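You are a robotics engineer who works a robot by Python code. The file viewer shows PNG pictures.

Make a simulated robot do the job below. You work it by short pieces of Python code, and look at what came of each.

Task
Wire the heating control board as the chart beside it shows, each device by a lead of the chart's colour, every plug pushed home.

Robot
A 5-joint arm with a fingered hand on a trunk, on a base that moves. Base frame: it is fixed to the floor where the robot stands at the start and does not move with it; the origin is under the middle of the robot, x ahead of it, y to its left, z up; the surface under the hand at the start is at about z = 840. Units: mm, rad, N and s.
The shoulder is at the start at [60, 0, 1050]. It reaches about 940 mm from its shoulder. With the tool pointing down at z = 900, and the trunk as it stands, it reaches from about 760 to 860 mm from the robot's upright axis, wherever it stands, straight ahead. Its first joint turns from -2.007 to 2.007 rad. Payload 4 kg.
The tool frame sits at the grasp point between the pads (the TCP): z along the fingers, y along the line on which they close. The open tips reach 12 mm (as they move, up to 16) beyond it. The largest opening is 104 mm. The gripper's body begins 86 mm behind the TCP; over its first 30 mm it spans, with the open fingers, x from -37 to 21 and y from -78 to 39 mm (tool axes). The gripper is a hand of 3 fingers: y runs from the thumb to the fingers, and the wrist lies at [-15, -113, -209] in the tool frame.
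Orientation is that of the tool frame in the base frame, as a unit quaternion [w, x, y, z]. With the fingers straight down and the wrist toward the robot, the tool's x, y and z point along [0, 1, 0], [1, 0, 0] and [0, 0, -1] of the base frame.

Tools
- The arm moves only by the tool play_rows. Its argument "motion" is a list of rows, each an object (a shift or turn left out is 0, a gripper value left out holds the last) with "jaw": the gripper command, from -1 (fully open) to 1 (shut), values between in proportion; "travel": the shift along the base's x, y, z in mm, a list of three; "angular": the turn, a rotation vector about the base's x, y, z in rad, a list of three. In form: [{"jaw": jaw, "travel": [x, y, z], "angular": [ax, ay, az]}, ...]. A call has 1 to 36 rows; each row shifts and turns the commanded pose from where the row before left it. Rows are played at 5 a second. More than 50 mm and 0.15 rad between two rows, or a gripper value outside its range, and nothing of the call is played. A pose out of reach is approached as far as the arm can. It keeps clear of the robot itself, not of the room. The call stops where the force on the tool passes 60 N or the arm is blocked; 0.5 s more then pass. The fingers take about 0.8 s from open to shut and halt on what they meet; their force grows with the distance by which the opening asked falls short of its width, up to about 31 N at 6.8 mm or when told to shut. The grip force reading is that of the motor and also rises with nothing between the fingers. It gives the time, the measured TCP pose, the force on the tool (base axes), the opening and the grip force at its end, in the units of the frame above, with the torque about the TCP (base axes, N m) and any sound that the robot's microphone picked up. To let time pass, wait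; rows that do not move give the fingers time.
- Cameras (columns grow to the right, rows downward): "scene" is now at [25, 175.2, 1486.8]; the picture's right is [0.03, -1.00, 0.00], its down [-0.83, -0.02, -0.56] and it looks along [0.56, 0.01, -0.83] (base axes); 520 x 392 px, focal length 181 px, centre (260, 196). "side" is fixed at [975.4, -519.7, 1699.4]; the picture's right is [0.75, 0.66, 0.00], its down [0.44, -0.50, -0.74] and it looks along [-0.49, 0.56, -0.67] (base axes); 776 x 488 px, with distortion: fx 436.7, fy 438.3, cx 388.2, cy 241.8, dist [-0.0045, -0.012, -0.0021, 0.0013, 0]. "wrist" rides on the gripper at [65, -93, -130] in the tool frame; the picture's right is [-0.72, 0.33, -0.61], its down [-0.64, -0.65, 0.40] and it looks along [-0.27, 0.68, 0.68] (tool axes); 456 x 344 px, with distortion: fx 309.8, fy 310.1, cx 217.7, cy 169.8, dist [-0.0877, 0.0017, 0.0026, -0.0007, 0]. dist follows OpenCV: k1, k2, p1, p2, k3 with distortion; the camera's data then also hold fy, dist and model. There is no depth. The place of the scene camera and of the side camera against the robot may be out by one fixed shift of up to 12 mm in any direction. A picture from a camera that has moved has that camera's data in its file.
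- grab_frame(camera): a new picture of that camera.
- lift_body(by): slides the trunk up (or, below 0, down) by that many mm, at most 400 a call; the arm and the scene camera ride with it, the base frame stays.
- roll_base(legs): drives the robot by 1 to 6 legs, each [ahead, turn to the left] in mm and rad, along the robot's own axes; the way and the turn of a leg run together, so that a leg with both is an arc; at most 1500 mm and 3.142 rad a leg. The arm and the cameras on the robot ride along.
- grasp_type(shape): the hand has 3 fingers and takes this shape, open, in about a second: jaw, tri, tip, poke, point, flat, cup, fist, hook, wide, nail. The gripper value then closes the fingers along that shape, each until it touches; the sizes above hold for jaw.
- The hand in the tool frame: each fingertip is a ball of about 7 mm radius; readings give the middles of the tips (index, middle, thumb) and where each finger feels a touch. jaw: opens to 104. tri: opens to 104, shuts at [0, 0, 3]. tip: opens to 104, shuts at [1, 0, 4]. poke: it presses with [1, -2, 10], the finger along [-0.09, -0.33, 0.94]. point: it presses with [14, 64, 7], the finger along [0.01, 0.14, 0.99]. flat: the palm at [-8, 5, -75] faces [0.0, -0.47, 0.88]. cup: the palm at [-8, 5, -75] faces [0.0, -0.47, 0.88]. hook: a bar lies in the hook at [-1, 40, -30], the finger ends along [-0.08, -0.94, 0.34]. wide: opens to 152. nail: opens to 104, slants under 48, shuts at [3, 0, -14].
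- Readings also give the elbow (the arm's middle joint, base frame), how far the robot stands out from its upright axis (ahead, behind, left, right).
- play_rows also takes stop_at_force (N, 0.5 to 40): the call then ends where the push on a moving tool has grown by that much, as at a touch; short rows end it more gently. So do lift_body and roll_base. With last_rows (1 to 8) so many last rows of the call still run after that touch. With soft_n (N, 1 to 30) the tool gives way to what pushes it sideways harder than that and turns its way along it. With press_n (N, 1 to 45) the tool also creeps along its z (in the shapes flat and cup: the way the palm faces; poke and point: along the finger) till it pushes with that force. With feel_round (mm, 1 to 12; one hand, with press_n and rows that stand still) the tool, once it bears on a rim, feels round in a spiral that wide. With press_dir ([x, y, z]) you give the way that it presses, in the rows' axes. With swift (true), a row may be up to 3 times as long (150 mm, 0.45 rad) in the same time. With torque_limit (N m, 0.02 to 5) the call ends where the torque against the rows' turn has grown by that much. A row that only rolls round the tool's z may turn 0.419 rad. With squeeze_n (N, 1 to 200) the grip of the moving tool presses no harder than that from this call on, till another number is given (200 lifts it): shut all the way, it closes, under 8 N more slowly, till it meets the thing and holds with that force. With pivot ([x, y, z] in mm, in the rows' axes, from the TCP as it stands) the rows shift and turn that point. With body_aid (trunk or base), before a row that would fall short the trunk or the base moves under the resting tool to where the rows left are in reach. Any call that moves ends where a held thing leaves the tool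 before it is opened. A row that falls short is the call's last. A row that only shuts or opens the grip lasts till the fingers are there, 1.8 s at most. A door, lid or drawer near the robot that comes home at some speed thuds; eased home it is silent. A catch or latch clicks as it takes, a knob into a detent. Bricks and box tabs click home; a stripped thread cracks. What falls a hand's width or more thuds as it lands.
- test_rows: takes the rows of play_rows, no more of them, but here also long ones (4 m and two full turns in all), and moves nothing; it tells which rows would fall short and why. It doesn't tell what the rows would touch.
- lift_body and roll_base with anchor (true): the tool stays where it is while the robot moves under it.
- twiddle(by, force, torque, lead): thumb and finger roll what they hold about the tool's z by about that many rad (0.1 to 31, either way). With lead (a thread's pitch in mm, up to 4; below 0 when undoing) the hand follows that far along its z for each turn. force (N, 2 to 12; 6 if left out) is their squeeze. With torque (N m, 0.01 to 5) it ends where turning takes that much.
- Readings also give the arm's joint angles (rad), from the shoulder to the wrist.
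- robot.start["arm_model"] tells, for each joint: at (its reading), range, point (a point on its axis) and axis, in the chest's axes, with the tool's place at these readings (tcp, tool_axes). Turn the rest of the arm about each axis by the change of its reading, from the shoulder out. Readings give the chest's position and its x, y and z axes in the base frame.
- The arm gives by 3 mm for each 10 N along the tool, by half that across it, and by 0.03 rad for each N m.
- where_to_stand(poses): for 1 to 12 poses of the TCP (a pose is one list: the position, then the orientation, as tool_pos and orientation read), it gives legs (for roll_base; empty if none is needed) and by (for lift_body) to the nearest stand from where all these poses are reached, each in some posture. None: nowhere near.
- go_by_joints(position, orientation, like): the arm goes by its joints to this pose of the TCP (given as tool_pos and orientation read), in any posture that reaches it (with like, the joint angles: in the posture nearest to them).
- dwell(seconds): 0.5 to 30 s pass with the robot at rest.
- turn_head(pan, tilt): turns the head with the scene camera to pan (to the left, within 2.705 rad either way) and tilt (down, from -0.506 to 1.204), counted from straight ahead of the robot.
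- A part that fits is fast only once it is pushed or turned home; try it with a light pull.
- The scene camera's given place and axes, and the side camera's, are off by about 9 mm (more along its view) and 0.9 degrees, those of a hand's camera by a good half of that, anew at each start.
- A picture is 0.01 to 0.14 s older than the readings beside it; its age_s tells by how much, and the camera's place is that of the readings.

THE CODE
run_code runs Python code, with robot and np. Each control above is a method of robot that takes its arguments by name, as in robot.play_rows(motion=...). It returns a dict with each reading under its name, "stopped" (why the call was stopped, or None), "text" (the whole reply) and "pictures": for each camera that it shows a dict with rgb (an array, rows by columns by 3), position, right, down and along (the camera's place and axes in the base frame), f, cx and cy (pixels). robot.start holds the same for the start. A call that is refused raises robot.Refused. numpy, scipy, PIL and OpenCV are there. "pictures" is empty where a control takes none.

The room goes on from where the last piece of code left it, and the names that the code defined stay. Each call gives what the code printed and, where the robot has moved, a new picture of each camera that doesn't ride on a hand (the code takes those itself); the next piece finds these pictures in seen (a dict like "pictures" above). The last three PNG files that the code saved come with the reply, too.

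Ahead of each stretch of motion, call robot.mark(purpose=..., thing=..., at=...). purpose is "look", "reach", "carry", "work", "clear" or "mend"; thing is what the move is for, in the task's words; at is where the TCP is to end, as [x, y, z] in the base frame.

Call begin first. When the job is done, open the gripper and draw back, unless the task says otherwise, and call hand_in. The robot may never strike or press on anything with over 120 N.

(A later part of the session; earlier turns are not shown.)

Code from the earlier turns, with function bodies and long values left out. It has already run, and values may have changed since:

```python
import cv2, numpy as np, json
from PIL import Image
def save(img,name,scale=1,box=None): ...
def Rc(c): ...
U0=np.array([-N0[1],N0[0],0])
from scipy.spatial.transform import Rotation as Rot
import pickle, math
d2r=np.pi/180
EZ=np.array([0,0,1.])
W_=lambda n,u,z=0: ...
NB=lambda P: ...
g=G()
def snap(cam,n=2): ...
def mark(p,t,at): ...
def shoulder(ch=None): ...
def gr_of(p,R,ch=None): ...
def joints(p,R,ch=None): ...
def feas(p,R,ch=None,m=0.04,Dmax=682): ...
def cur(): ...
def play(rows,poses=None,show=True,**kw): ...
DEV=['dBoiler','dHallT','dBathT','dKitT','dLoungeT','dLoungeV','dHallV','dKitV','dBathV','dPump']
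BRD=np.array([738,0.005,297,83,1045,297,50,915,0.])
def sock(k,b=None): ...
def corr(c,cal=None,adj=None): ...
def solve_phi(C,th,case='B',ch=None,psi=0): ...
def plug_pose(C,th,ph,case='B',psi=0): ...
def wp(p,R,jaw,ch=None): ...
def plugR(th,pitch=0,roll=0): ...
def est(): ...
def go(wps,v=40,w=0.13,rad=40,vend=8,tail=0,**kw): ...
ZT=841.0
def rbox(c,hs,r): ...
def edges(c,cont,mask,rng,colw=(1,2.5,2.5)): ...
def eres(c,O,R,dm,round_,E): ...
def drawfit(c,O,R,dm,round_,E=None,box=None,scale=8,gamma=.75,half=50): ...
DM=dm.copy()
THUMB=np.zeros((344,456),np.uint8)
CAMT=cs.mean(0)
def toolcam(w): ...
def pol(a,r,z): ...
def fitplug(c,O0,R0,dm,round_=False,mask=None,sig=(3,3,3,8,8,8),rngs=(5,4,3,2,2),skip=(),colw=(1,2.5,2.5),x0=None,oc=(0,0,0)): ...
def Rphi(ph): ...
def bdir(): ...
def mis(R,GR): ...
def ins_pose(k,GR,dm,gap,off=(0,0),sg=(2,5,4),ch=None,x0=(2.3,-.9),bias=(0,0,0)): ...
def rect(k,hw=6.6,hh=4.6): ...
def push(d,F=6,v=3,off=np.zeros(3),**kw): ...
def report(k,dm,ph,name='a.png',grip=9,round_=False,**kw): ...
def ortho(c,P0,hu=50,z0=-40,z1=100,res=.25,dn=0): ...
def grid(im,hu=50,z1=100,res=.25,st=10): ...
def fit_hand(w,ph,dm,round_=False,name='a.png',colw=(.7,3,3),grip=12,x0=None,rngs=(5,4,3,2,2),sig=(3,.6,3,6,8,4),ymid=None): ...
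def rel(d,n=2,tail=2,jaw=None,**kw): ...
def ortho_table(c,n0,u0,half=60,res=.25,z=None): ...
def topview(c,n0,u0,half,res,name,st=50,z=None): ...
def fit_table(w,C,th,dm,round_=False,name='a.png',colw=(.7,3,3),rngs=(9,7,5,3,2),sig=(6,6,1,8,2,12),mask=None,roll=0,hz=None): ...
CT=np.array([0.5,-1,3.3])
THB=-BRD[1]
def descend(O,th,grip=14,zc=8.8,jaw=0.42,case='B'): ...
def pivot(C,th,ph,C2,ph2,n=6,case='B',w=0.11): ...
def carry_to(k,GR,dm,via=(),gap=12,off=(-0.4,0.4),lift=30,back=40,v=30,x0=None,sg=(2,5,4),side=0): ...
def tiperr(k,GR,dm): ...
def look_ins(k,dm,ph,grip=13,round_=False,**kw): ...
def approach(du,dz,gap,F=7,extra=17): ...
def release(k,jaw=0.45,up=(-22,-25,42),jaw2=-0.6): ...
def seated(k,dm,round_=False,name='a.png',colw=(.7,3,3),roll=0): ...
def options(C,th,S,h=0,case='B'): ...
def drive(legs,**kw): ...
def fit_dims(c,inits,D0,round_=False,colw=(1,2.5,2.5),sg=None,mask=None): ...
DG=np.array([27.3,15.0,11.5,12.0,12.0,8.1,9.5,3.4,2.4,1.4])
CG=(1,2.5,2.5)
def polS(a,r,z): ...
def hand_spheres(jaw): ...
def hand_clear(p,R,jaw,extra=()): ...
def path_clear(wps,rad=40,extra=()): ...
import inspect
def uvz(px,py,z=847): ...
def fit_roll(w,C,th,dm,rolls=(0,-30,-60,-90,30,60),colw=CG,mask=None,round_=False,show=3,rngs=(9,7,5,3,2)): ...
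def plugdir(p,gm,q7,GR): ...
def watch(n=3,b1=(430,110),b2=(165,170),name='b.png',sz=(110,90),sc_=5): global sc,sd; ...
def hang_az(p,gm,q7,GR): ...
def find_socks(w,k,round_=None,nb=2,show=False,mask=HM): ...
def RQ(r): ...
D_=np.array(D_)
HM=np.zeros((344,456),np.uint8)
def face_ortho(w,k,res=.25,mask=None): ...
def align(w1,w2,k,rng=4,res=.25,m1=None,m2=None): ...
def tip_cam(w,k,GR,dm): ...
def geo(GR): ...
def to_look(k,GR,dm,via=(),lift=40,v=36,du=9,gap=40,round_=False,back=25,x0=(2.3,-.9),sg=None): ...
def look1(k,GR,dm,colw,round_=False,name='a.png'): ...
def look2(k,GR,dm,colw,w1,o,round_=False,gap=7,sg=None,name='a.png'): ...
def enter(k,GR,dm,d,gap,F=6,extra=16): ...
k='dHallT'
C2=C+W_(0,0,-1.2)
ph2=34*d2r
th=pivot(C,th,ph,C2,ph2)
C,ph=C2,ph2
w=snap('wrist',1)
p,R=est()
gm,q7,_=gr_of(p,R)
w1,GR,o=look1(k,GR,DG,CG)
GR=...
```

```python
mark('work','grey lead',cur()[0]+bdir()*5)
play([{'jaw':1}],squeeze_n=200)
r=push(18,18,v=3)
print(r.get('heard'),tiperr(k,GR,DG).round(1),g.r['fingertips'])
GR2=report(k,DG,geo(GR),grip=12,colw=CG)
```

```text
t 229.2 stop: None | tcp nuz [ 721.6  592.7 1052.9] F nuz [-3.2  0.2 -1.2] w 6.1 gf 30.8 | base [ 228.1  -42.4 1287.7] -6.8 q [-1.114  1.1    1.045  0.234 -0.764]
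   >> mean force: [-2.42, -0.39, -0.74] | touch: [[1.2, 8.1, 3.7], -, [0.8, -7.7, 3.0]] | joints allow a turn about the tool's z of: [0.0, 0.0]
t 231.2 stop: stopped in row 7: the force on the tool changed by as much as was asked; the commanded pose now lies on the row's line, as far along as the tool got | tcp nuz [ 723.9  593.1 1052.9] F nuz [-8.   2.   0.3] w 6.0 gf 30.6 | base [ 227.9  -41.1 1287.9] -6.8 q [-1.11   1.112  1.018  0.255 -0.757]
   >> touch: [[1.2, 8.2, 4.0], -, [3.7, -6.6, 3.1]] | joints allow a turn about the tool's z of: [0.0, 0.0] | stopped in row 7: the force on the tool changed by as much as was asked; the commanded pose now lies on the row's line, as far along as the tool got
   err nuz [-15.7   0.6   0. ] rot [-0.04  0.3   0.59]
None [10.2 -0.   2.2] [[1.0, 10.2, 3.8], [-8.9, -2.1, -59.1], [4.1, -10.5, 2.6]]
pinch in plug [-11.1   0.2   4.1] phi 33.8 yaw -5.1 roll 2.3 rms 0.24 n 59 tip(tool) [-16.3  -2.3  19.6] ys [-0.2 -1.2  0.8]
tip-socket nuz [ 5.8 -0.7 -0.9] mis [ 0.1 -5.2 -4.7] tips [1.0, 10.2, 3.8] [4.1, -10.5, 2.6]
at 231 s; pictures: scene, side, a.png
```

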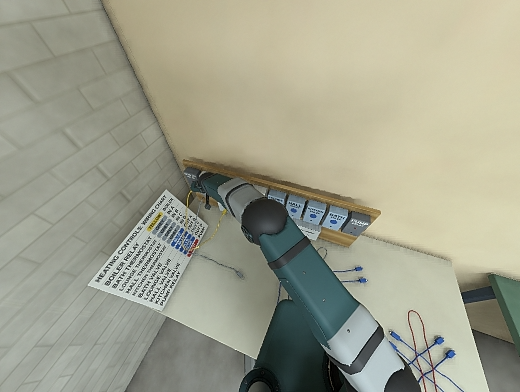

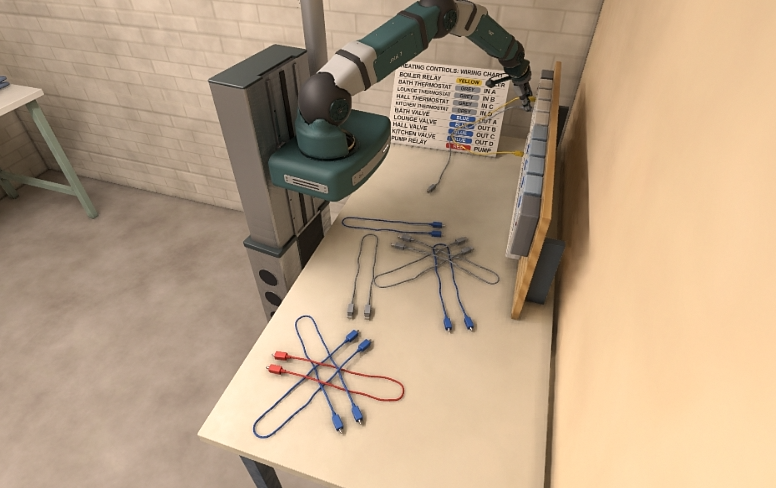

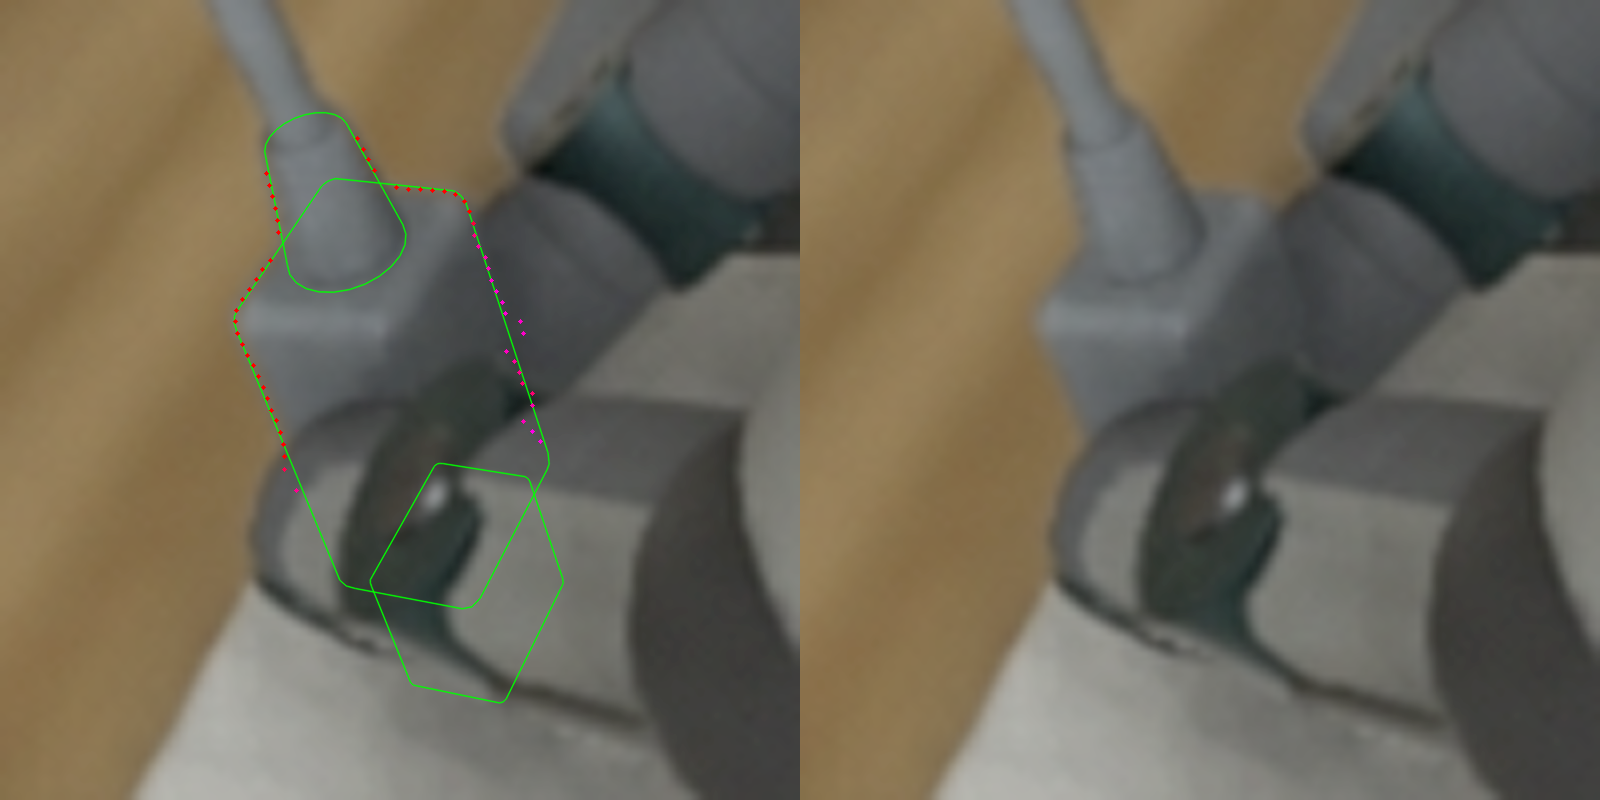

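```python
r=push(14,18,v=3,off=W_(0,-0.7,-2.5))
print(r.get('heard'),tiperr(k,GR2,DG).round(1),g.r['fingertips'])
GR2=report(k,DG,geo(GR2),grip=10,colw=CG)
```

```text
t 233.0 stop: stopped in row 5: the force on the tool changed by as much as was asked; the commanded pose now lies on the row's line, as far along as the tool got | tcp nuz [ 726.   593.4 1054.3] F nuz [-10.   -0.1   0.5] w 6.2 gf 31.5 | base [ 227.3  -41.4 1287.9] -6.7 q [-1.105  1.119  1.     0.267 -0.752]
   >> touch: [[1.1, 7.8, 3.8], -, [5.1, -7.2, 3.6]] | joints allow a turn about the tool's z of: [0.0, 0.0] | stopped in row 5: the force on the tool changed by as much as was asked; the commanded pose now lies on the row's line, as far along as the tool got
   err nuz [-11.8   1.1   3.9] rot [-0.24  0.26  0.55]
None [ 7.9 -0.6  0.3] [[1.0, 10.2, 3.8], [-8.9, -2.1, -59.1], [6.1, -9.8, 2.9]]
pinch in plug [-8.8  0.5  4.5] phi 33.9 yaw -3.7 roll 4.4 rms 0.30 n 62 tip(tool) [-14.2  -1.7  18.7] ys [ 0.2 -1.2  0.3]
tip-socket nuz [ 5.6 -0.   0.1] mis [ 1.9 -5.6 -3.7] tips [1.0, 10.2, 3.8] [6.1, -9.8, 2.9]
at 233 s; pictures: scene, side, a.png
```

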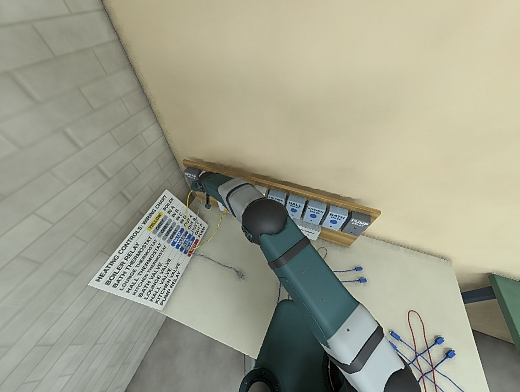

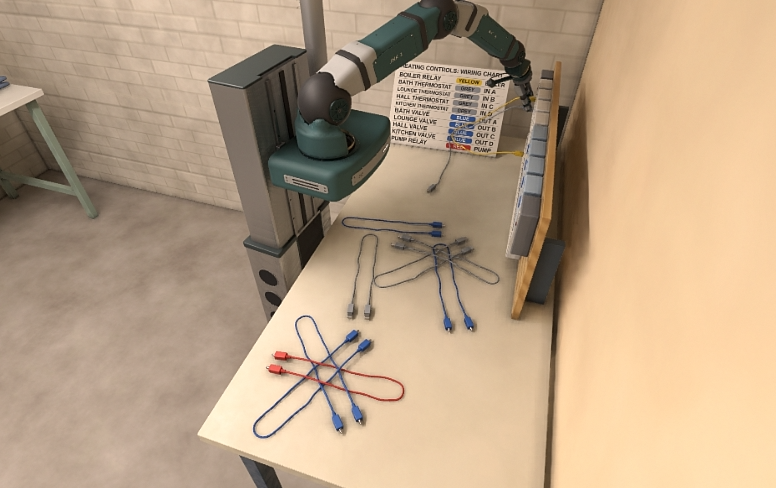

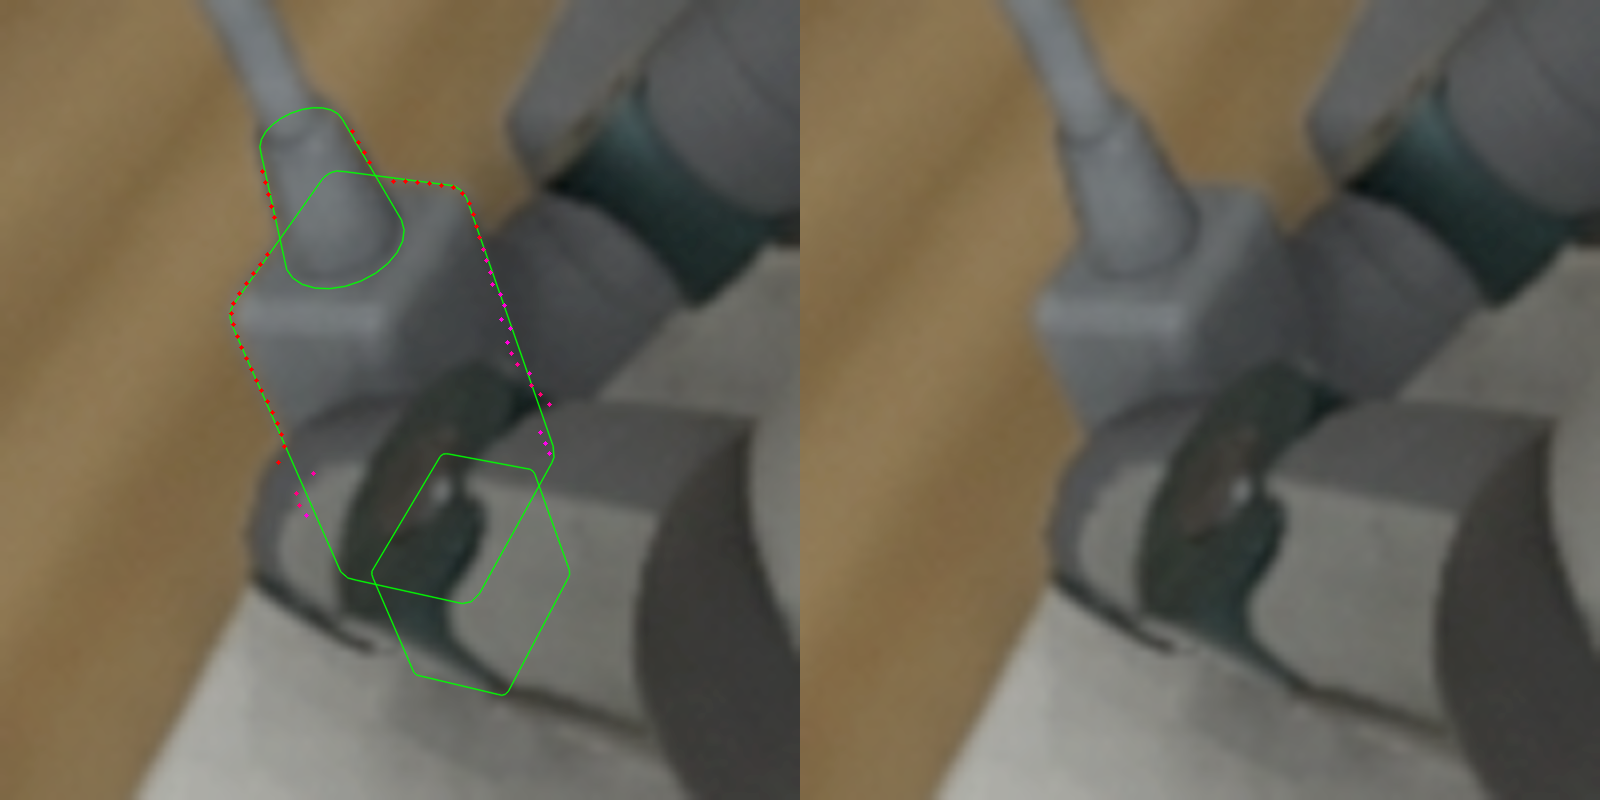

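```python
for i,r in enumerate(g.log):
    if 'tool_pos' not in r: continue
    nb_=NB(np.array(r['tool_pos']))
    if nb_[0]>695 and nb_[2]>900 and r.get('shape')=='tip':
        print(i,round(r['time_s'],1),nb_.round(1),'F',NB(np.array(r['contact_force'])).round(1),'T',NB(np.array(r['torque'])).round(2),r['gripper_force'],r['fingertips'][0],r['fingertips'][2],r.get('heard'),(r['stopped'] or '')[:40])
for i in (32,34,35,37,39,40,41,53,54,48,49,50):
    pic=g.pics[i];k_='hBoiler' if 47<=i<=51 else 'dBoiler'
    GRx=fit_hand(pic,(28 if k_=='dBoiler' else 36)*d2r,DM,grip=10,name=None);print('   ',i,round(pic['r']['time_s'],1),tip_cam(pic,k_,GRx,DM).round(1),mis(RQ(pic['r']),GRx).round(1))
print(tip_cam(g.pics[-1],k,GR2,DG))
```

```text
26 74.3 [ 709.6  678.3 1046.6] F [ 0.2 -0.6 -0.4] T [ 0.01  0.01 -0.03] 14.5 [1.1, 8.8, 2.7] [-7.6, -13.2, 1.8] None 
27 77.1 [ 719.4  680.  1046. ] F [-4.8  0.5 -1.4] T [-0.01  0.01  0.  ] 26.5 [0.7, 9.5, 3.3] [1.6, -14.3, 2.7] None stopped in row 7: the force on the tool 
28 78.6 [ 719.4  678.3 1049. ] F [-0.3 -0.7  0. ] T [-0.02 -0.    0.  ] 14.0 [4.2, 10.3, 4.1] [-1.6, -13.1, 2.8] None 
29 82.7 [ 730.4  679.4 1050.2] F [-5.7 -0.4  0.5] T [0.02 0.02 0.03] 30.6 [1.2, 9.9, 3.4] [2.5, -13.4, 2.6] None stopped in row 3: it sank and bears agai
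30 84.5 [ 734.1  678.3 1051.3] F [-16.2  -1.6   0.5] T [0.02 0.05 0.02] 31.0 [2.1, 8.5, 3.1] [2.7, -13.6, 3.2] None 
31 85.8 [ 732.4  678.7 1049.4] F [-7.2 -0.9 -0.1] T [ 0.05 -0.   -0.07] 31.2 [1.3, 8.6, 2.6] [-0.9, -13.5, 2.3] None 
32 86.9 [ 732.3  678.3 1050.5] F [-3.6 -3.   0.7] T [ 0.04  0.02 -0.08] 31.3 [1.3, 8.6, 2.6] [-1.0, -14.1, 2.7] None 
33 88.2 [ 731.5  677.4 1049.7] F [ 6.6 -4.6 -0.2] T [ 0.02 -0.01 -0.06] 31.2 [1.3, 8.6, 2.6] [-1.6, -14.4, 2.9] None 
34 90.5 [ 731.8  678.6 1049.9] F [-0.1  0.   0. ] T [-0.02  0.03 -0.04] 0.0 [-0.1, 22.2, 3.4] [-0.6, -24.0, 3.4] None 
35 91.8 [ 705.8  655.2 1091.5] F [0.7 0.3 0.1] T [-0.02 -0.01 -0.02] 0.1 [-0.1, 48.3, 3.1] [-0.1, -48.3, 3.1] None 
41 106.2 [703.  521.1 919.4] F [ 0.4  0.4 -0.8] T [ 0.01 -0.   -0.01] 30.7 [1.5, 9.4, 3.9] [0.2, -11.5, 3.5] None 
42 108.4 [720.4 523.1 918.7] F [-1.7  1.   1.2] T [ 0.01 -0.01  0.02] 30.4 [1.5, 9.4, 3.9] [1.3, -11.3, 1.9] None stopped in row 8: the force on the tool 
43 110.3 [726.2 523.2 920.6] F [-7.2  1.3 -0.1] T [0.01 0.02 0.09] 30.6 [1.5, 9.4, 3.9] [2.2, -11.2, 2.7] snap stopped in row 7: the force on the tool 
44 111.4 [725.1 523.7 919.8] F [ 6.3 -1.4 -0.6] T [ 0.   -0.04  0.01] 31.1 [1.5, 9.4, 3.9] [1.7, -11.4, 3.0] None 
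45 113.8 [724.9 524.  920.1] F [ 0.6 -0.6 -0.8] T [ 0.01 -0.01  0.02] 0.1 [0.1, 22.0, 3.9] [0.1, -23.2, 3.4] None 
46 115.1 [700.8 498.4 961.5] F [-0.8  1.4  1.2] T [-0.01 -0.02  0.  ] 0.1 [0.5, 47.9, 4.2] [0.2, -49.8, 3.0] None 
47 117.8 [ 722.   676.2 1048.2] F [0.2 0.2 0.8] T [-0.01 -0.02  0.03] 0.1 [0.2, 22.2, 4.1] [-0.4, -22.9, 3.7] None 
48 120.0 [ 724.   675.6 1048.1] F [-0.1  0.2  0.1] T [0.01 0.02 0.01] 30.8 [1.1, 11.4, 4.6] [-0.1, -12.2, 2.8] None 
49 122.0 [ 727.8  675.9 1048.6] F [-8.8  2.3  0.3] T [0.03 0.02 0.08] 31.2 [1.1, 11.4, 4.6] [2.1, -12.1, 2.5] snap stopped in row 8: the force on the tool 
50 123.2 [ 726.5  674.9 1048.1] F [7.4 1.6 0. ] T [0.02 0.   0.06] 30.8 [1.1, 11.4, 4.6] [-0.1, -11.9, 3.9] None 
51 125.4 [ 726.3  676.2 1049.1] F [-0.1 -0.5 -0.2] T [ 0.03 -0.    0.02] 0.0 [-0.3, 22.1, 4.1] [0.3, -23.4, 3.1] None 
52 126.7 [ 701.9  649.  1091.3] F [-0.3  0.8  0.1] T [0.02 0.01 0.01] 0.0 [0.0, 48.0, 4.0] [-0.2, -48.7, 4.0] None 
89 226.6 [ 708.   591.6 1052.7] F [-0.6 -0.4  0.1] T [-0.03 -0.03  0.01] 12.1 [1.0, 10.2, 3.8] [0.9, -11.8, 2.9] None 
90 228.6 [ 721.4  593.4 1053. ] F [-2.4  2.  -0.3] T [0.03 0.01 0.02] 12.5 [1.0, 10.2, 3.8] [1.4, -12.3, 2.6] None stopped in row 6: the force on the tool 
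91 229.2 [ 721.6  592.7 1052.9] F [-3.2  0.2 -1.2] T [ 0.02 -0.01  0.  ] 30.8 [1.0, 10.2, 3.8] [0.9, -9.2, 2.7] None 
92 231.2 [ 723.9  593.1 1052.9] F [-8.   2.   0.3] T [-0.03  0.06  0.04] 30.6 [1.0, 10.2, 3.8] [4.1, -10.5, 2.6] None stopped in row 7: the force on the tool 
93 233.0 [ 726.   593.4 1054.3] F [-10.   -0.1   0.5] T [-0.08  0.05  0.11] 31.5 [1.0, 10.2, 3.8] [6.1, -9.8, 2.9] None stopped in row 5: the force on the tool 
pinch in plug [-8.   0.6  2. ] phi 28.7 yaw 0.0 roll 3.8 rms 0.25 n 65 tip(tool) [-15.1  -2.   14.3] ys [-2.4 -1.2 -1.2]
    32 77.1 [-1.   0.8 -4. ] [ 3.9  0.  -4.7]
pinch in plug [-9.2  0.2  1.9] phi 24.2 yaw 5.2 roll -2.8 rms 0.22 n 61 tip(tool) [-17.    0.3  13.4] ys [-1.4 -1.2 -0.8]
    34 78.6 [-2.5  2.4  2.3] [-2.8  4.3  0.5]
pinch in plug [-6.5  0.5  2. ] phi 28.0 yaw -2.9 roll 3.1 rms 0.24 n 70 tip(tool) [-14.   -2.7  13.3] ys [-1.8 -1.2 -1.2]
    35 82.7 [ 7.1  0.2 -1.1] [ 1.9  0.1 -7.9]
pinch in plug [-5.8  0.5  2.2] phi 28.2 yaw -0.1 roll 3.2 rms 0.22 n 66 tip(tool) [-13.2  -2.7  13.3] ys [-2.6 -1.2 -2.9]
    37 84.5 [11.1 -1.3  1.6] [ 1.8 -0.4 -5.5]
pinch in plug [-7.3  0.6  1.8] phi 27.7 yaw 1.0 roll 3.0 rms 0.23 n 64 tip(tool) [-14.8  -1.8  13.6] ys [-2.4 -1.2 -1.2]
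    39 85.8 [11.  -0.6  0.7] [ 1.8 -0.  -4.5]
pinch in plug [-8.3  0.4  1.6] phi 25.9 yaw 2.6 roll 0.8 rms 0.23 n 63 tip(tool) [-16.   -1.2  13.2] ys [-2.8 -1.2 -1.2]
    40 86.9 [10.7  0.2  0.4] [-0.5  1.6 -3. ]
pinch in plug [-9.3  0.4  1.3] phi 26.2 yaw 3.1 roll 0.7 rms 0.24 n 60 tip(tool) [-17.1  -1.1  13.5] ys [-2.9 -1.2 -1.2]
    41 88.2 [10.4 -0.5  2.2] [-0.3  1.8 -2. ]
pinch in plug [-7.4 -0.6 -1. ] phi 22.7 yaw 5.0 roll 0.1 rms 0.97 n 57 tip(tool) [-16.7   1.6   9.4] ys [-0.4 -1.2 -0.2]
    53 120.0 [1.  3.  4.5] [-0.1 11.8  5. ]
pinch in plug [-12.2   0.2  -0.5] phi 35.6 yaw 1.5 roll 2.1 rms 0.13 n 51 tip(tool) [-18.6  -0.2  16.5] ys [-0.3 -1.2 -0.3]
    54 122.0 [13.1  0.9  1.4] [ 1.7 -1.5  0.9]
pinch in plug [-11.8   0.3   1.5] phi 48.0 yaw 0.6 roll 2.1 rms 0.27 n 48 tip(tool) [-13.5  -0.5  21.3] ys [-1.  -1.2  0.7]
    48 108.4 [7.2 1.2 0.7] [ 0.7 -0.3  1.3]
pinch in plug [-10.8   0.3   1.7] phi 47.6 yaw 0.9 roll 2.5 rms 0.21 n 49 tip(tool) [-12.9  -0.9  20.6] ys [-0.9 -1.2 -0.8]
    49 110.3 [11.6  0.8  0.9] [ 1.1 -0.5  1.1]
pinch in plug [-12.2   0.2   1.5] phi 47.8 yaw 0.0 roll 0.3 rms 0.29 n 49 tip(tool) [-13.9  -1.   21.5] ys [-1.  -1.2 -0.4]
    50 111.4 [10.5  1.6  0.6] [-1.  -0.5  0.4]
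[ 7.505  0.444 -0.592]
at 233 s; pictures: none, as the robot has not moved
```

```python
mark('mend','grey lead',cur()[0]+W_(-6,0,-5))
rel(-bdir()*2.0,1,0)
play([{'jaw':0.5}])
rel(W_(-5,-0.3,-5.5),2,1)
w=snap('wrist',2);c=corr(w);save(w['rgb'],'b.png',2)
M2=np.zeros_like(THUMB);M2[258:,180:]=1
O_,R_,inf=fitplug(c,sock(k)-bdir()*5+EZ*1,plugR(THB,3*d2r,0),DG,False,M2,sig=(3,2,2,4,6,4),skip=(2,),colw=CG);print('offset',inf['x'].round(1),'rms %.2f'%inf['rms'])
Image.fromarray(drawfit(c,O_,R_,DG,False,inf['E'])).save('a.png')
Rt=Rc(w).T@CAMT[3:].reshape(3,3);pt=w['position']-Rt@CAMT[:3];print('pinch in plug',R_.T@(pt+Rt@CT-O_),g.r['fingertips'])
```

```text
t 233.7 stop: None | tcp nuz [ 725.7  593.3 1054.2] F nuz [-5.2 -0.7  0.3] w 6.2 gf 31.5 | base [ 227.7  -41.3 1287.9] -6.7 q [-1.105  1.115  1.007  0.262 -0.752]
   >> touch: [[1.0, 8.4, 3.5], -, [5.4, -6.1, 3.5]] | joints allow a turn about the tool's z of: [0.0, 0.0]
t 235.6 stop: None | tcp nuz [ 727.1  592.6 1054.9] F nuz [ 0.4 -0.7  0.2] w 26.0 gf 0.1 | base [ 227.9  -43.2 1289.5] -6.7 q [-1.105  1.115  1.007  0.262 -0.754]
   >> mean force: [-0.93, -0.39, 0.09] | joints allow a turn about the tool's z of: [0.0, 0.0]
t 236.6 stop: None | tcp nuz [ 723.6  592.8 1046.8] F nuz [0.4 0.1 0.3] w 25.8 gf 0.2 | base [ 228.   -43.2 1289.5] -6.7 q [-1.108  1.119  1.023  0.244 -0.75 ]
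   >> joints allow a turn about the tool's z of: [0.0, 0.0]
offset [-0.3 -0.2  0.5  2.6  4.4 -5.2] rms 0.29
pinch in plug [-11.269  -0.447  -3.084] [[-0.1, 19.5, 4.2], [-9.0, -4.6, -46.7], [-0.5, -20.5, 3.4]]
at 237 s; pictures: scene, side, b.png, a.png
```

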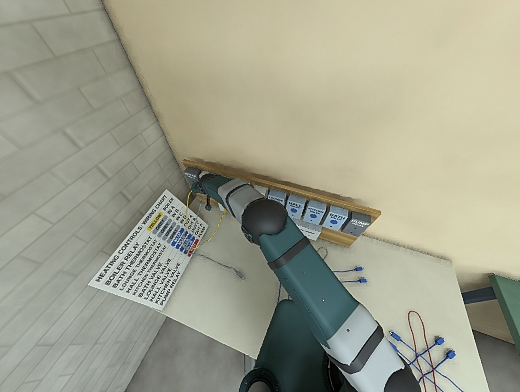

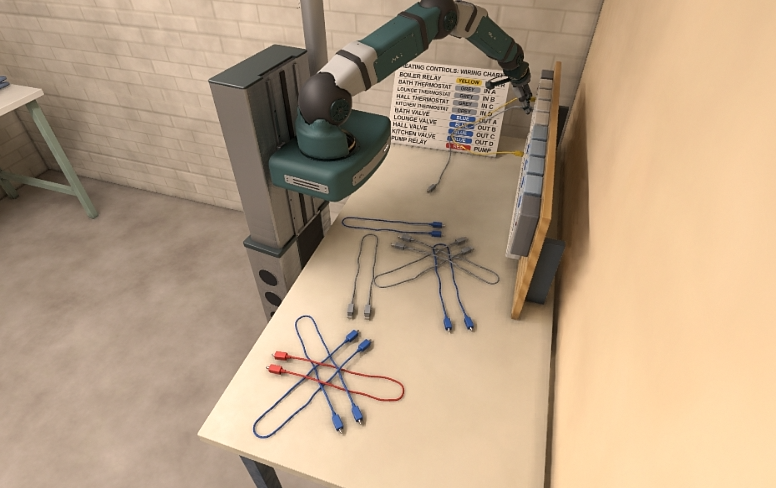

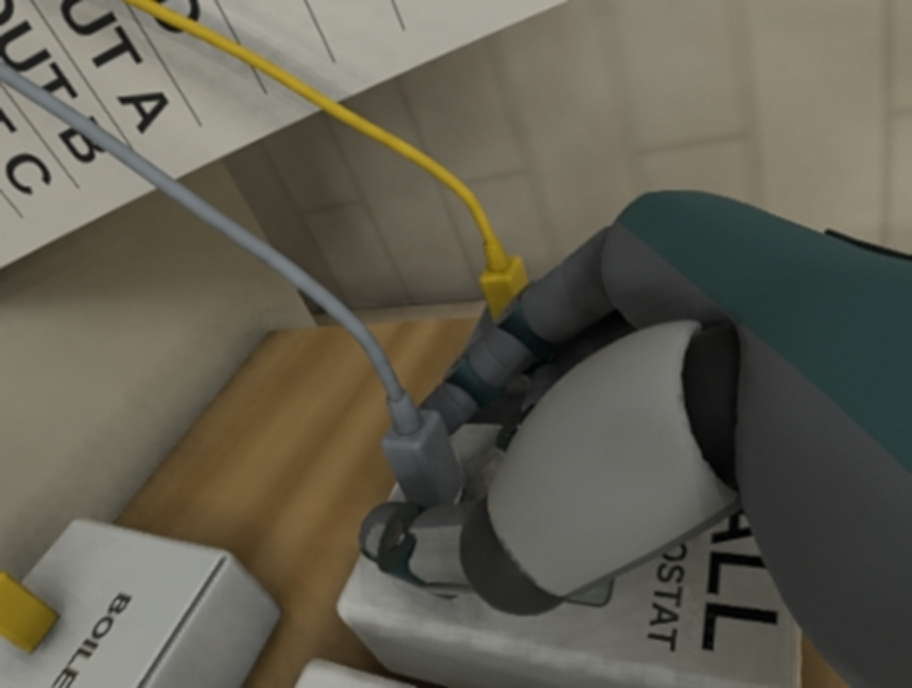

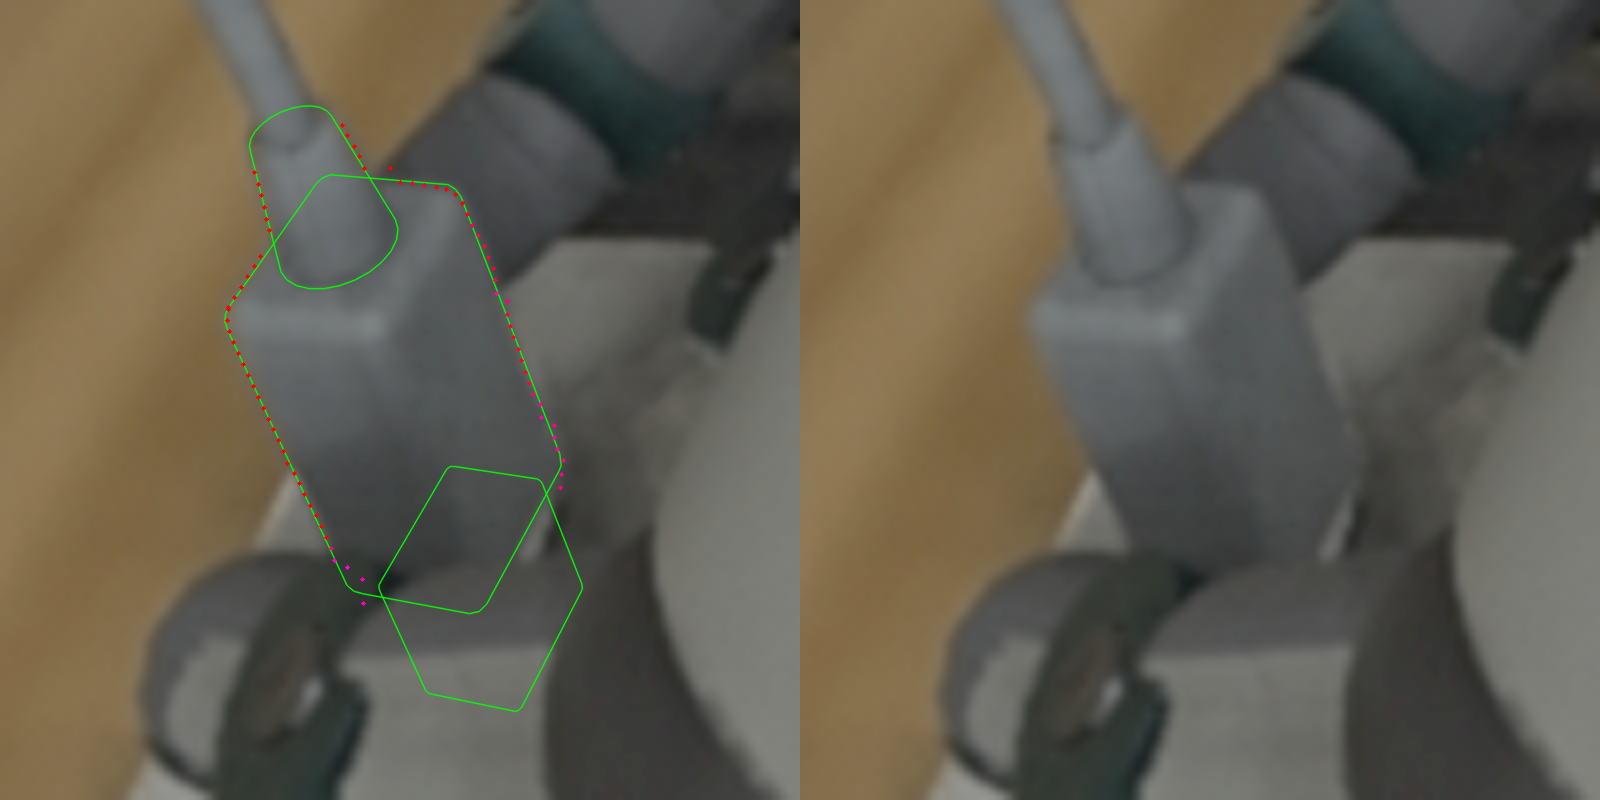

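```python
mark('work','grey lead',cur()[0]+bdir()*3)
rel(W_(-3.5,0,2.2),1,1)
play([{'jaw':1}],squeeze_n=200)
GR2=report(k,DG,30*d2r,grip=14,colw=CG,name='b.png')
pz=(GR2[1].T@(CT-GR2[0]))
if abs(pz[2])<2 and pz[0]<-11:
    r=push(16,22,v=3,off=W_(0,0,-1.5))
    print(r.get('heard'),tiperr(k,GR2,DG).round(1),g.r['fingertips'])
    GR2=report(k,DG,geo(GR2),grip=12,colw=CG);print(tip_cam(g.pics[-1],k,GR2,DG))
```

```text
t 237.3 stop: None | tcp nuz [ 721.4  592.4 1048.5] F nuz [ 1.  -0.5  0.8] w 25.8 gf 0.1 | base [ 228.1  -43.1 1289.5] -6.7 q [-1.11   1.108  1.037  0.239 -0.754]
   >> joints allow a turn about the tool's z of: [0.0, 0.0]
t 238.8 stop: None | tcp nuz [ 720.3  592.6 1049. ] F nuz [-1.  -0.8  0.5] w 6.8 gf 31.0 | base [ 228.   -43.2 1289.5] -6.7 q [-1.112  1.108  1.037  0.239 -0.752]
   >> mean force: [0.04, -0.19, -0.12] | touch: [[0.4, 6.7, 3.6], -, [0.0, -8.7, 2.5]] | joints allow a turn about the tool's z of: [0.0, 0.0]
pinch in plug [-15.2   0.1  -0.2] phi 28.3 yaw -0.0 roll 1.2 rms 0.28 n 50 tip(tool) [-23.6  -1.2  16.1] ys [-1.3 -1.2 -1. ]
tip-socket nuz [ 7.  -0.   1.5] mis [-1.  -0.3  0.5] tips [1.9, 10.3, 3.8] [0.0, -12.9, 3.1]
t 240.3 stop: None | tcp nuz [ 727.5  593.3 1049.3] F nuz [-16.5   0.2   0.8] w 6.8 gf 30.8 | base [ 224.8  -43.3 1288.3] -6.6 q [-1.101  1.138  0.976  0.276 -0.747]
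   >> touch: [[2.2, 7.2, 3.6], -, [3.3, -8.1, 3.4]] | joints allow a turn about the tool's z of: [0.0, 0.0] | heard: snap
   err nuz [-8.8  0.9  1.8] rot [-0.18  0.13  0.32]
snap [14.2  0.4  1.7] [[1.9, 10.3, 3.8], [-7.5, -2.4, -58.1], [3.1, -12.8, 3.9]]
pinch in plug [-12.8   0.2   1.2] phi 29.5 yaw -2.5 roll 3.9 rms 0.22 n 55 tip(tool) [-20.4  -2.1  16.7] ys [-1.2 -1.2 -0.4]
tip-socket nuz [11.6 -0.6 -0.3] mis [ 1.6 -1.6 -2.6] tips [1.9, 10.3, 3.8] [3.1, -12.8, 3.9]
[12.688  1.716 -0.423]
at 240 s; pictures: scene, side, b.png, a.png
```

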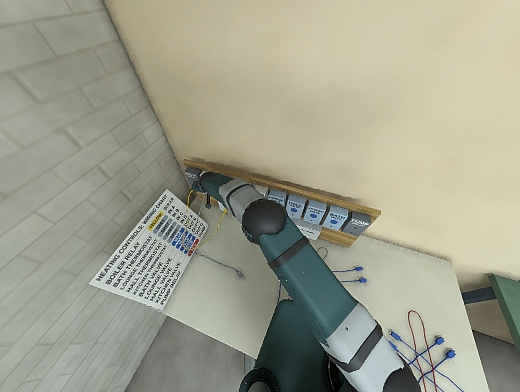

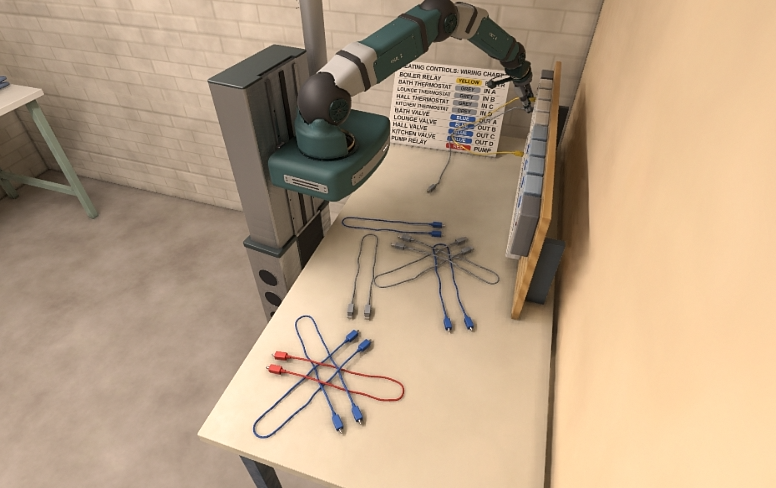

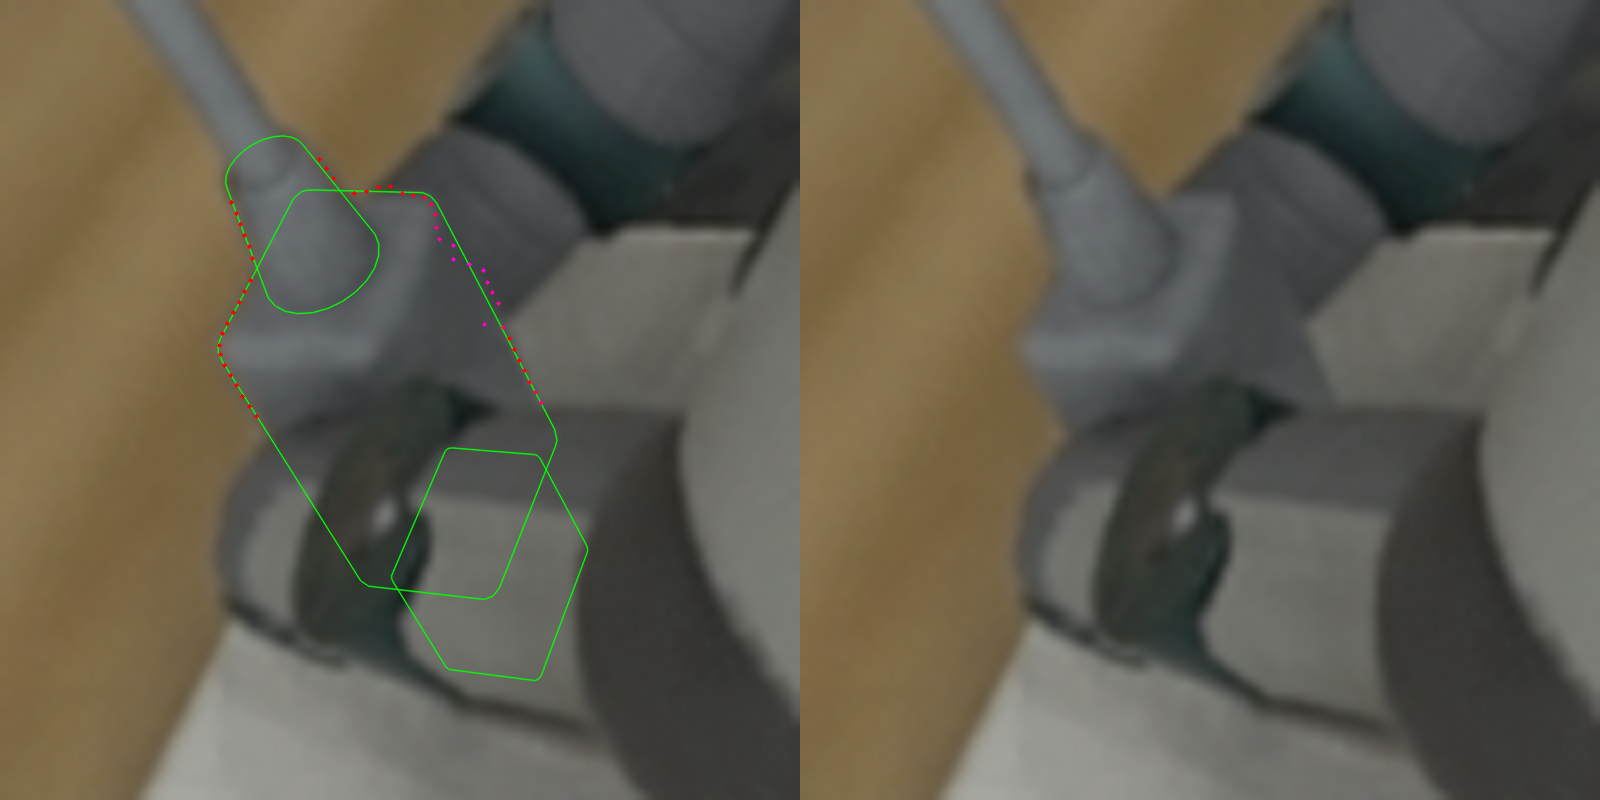

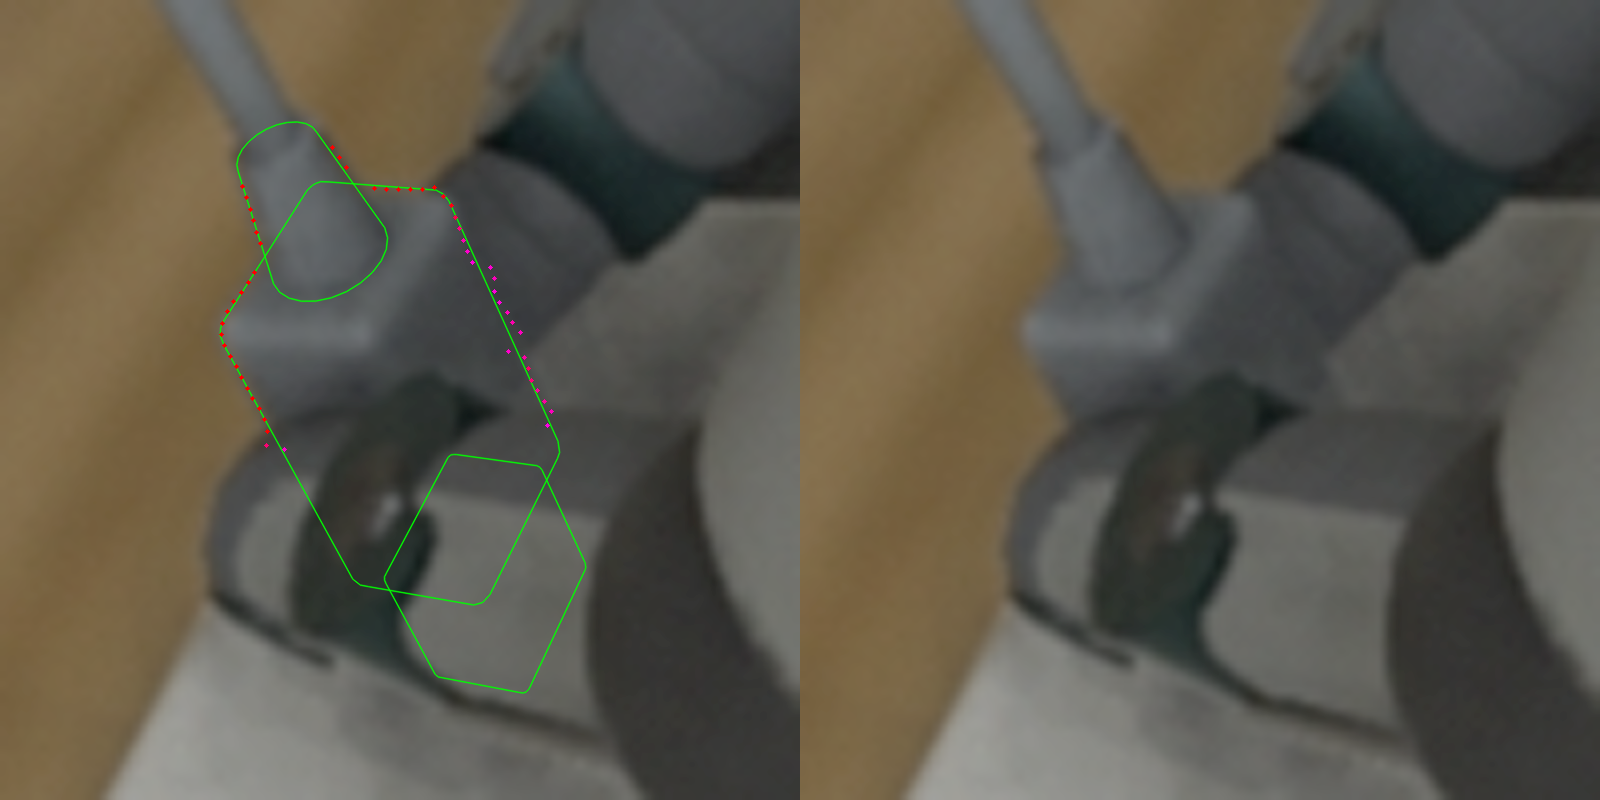

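```python
def pulltest(k,F0=None,target=5.5,K=1.9):
    F0=-(NB(np.array(g.r['contact_force']))[0]) if F0 is None else F0
    d=(max(F0,0)+target)/K;mark('work',g.thing,cur()[0]-bdir()*2)
    r=rel(-bdir()*d,3,3);return r
pulltest(k)
print(g.r['fingertips'])
sc=snap('scene',2);sd=snap('side',2)
topview(corr(sc),520,420,240,0.5,'b.png',st=25);topview(corr(sd),520,420,240,0.5,'c.png',st=25)
```

```text
t 241.6 stop: None | tcp nuz [ 725.8  593.1 1047.5] F nuz [3.7 0.1 1.2] w 6.7 gf 31.4 | base [ 229.7  -42.9 1287.9] -6.7 q [-1.108  1.121  1.019  0.241 -0.752]
   >> mean force: [1.8, 0.84, 0.78] | touch: [[0.9, 7.1, 3.7], -, [-0.1, -7.4, 3.5]] | joints allow a turn about the tool's z of: [0.0, 0.0]
   mean F nuz [1.99 0.03 0.78]
[[1.9, 10.3, 3.8], [-8.0, -2.9, -57.9], [0.0, -13.1, 3.4]]
at 242 s; pictures: scene, side, b.png, c.png
```

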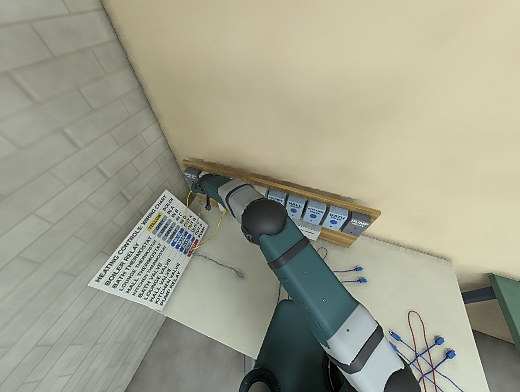

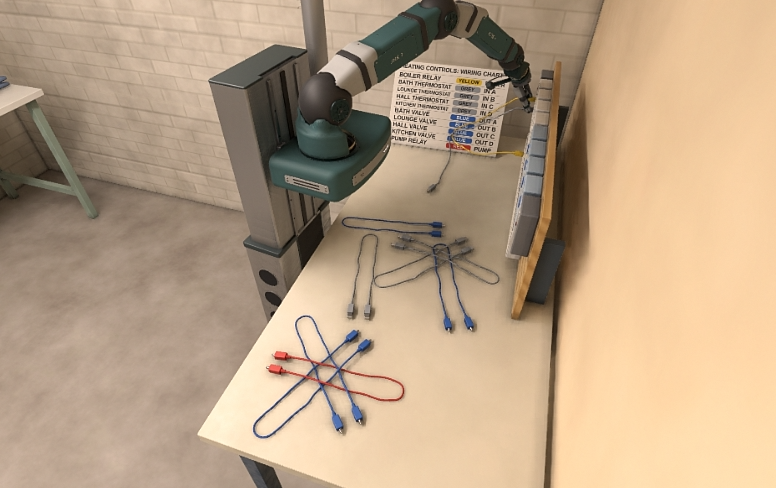

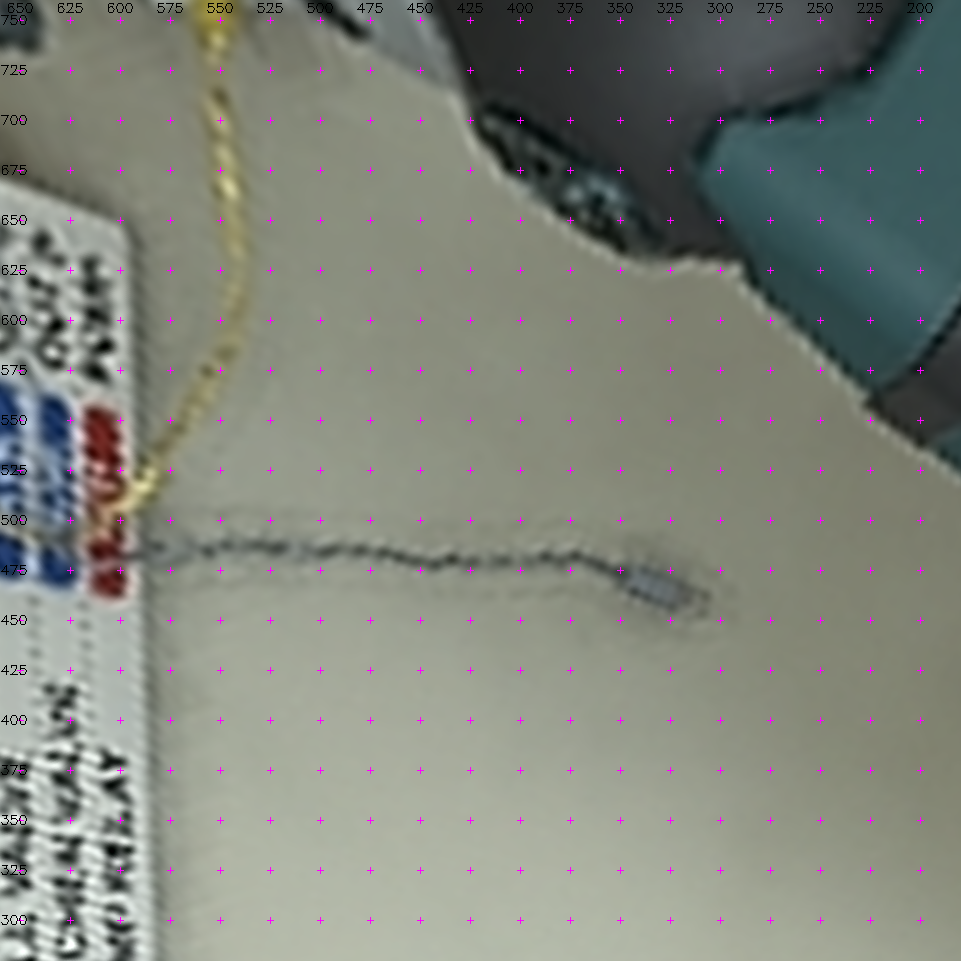

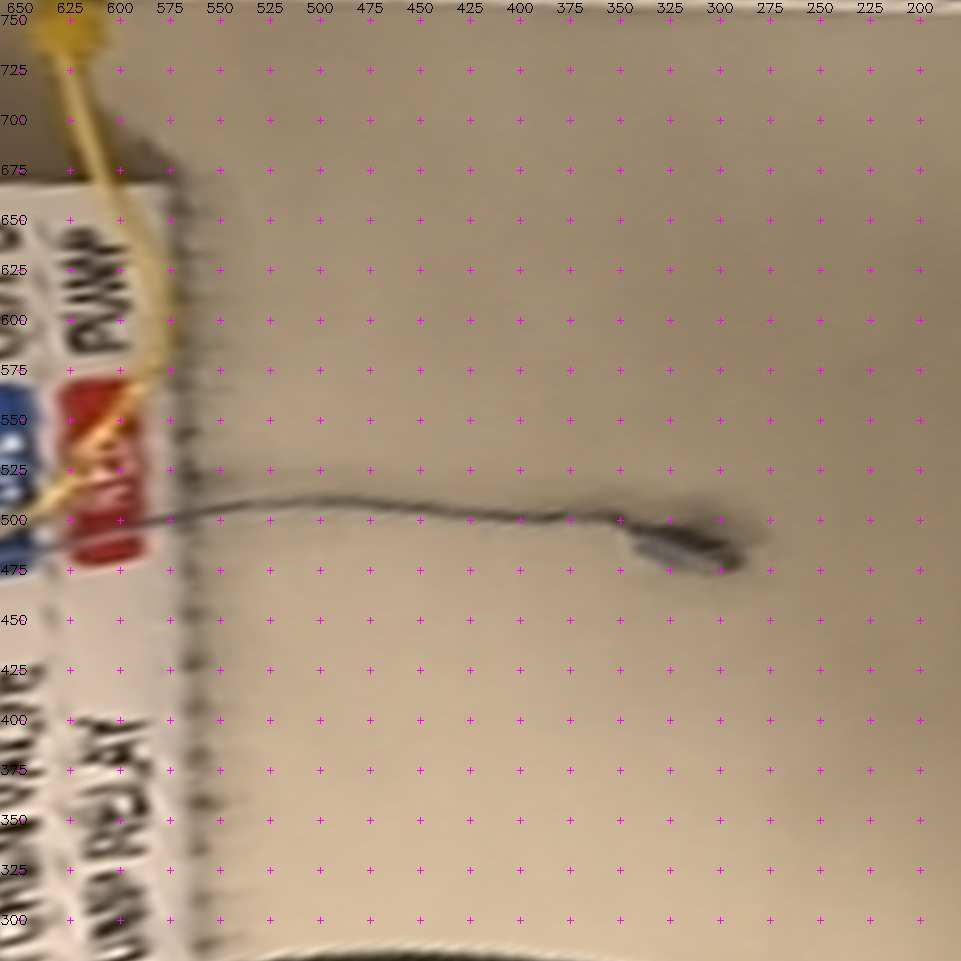

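```python
def azim(C):
    S=NB(shoulder());c=NB(C);return math.atan2(c[1]-S[1],c[0]-S[0])/d2r,math.hypot(c[1]-S[1],c[0]-S[0])
C=W_(470,325,ZT+9.5);print(azim(C))
for th in (-55,-60,-65,-70,-75):
    for ph in solve_phi(C,th*d2r):
        p,R=plug_pose(C,th*d2r,ph);H=hand_spheres(.2);P=p+H[:,:3]@R.T
        print(th,round(ph/d2r),joints(p,R),feas(p,R),'low',np.sort(P[:,2]-H[:,3]-ZT)[[0,2,4,8]].round(),'cam',NB(p+R@CAMT[:3]).round())
```

```text
(64.26692267310514, 416.16156496872253)
-55 -20 (array([-1.159,  1.133,  2.247, -0.963,  0.551]), 367.82626602370203) True low [ 2.  5.  9. 20.] cam [386. 284. 999.]
-60 -25 (array([-1.153,  1.164,  2.254, -1.039,  0.661]), 365.7111773873619) True low [ 2.  5.  9. 18.] cam [ 389.  281. 1000.]
-65 -31 (array([-1.148,  1.208,  2.258, -1.137,  0.777]), 364.6078247319343) True low [ 2.  5.  8. 16.] cam [ 392.  275. 1000.]
-70 -37 (array([-1.144,  1.269,  2.254, -1.263,  0.903]), 365.89644265127816) True low [ 1.  5.  8. 14.] cam [393. 265. 997.]
-75 -46 (array([-1.141,  1.359,  2.231, -1.43 ,  1.044]), 372.631235841708) True low [ 1.  5.  7. 11.] cam [394. 251. 991.]
at 242 s; pictures: none, as the robot has not moved
```

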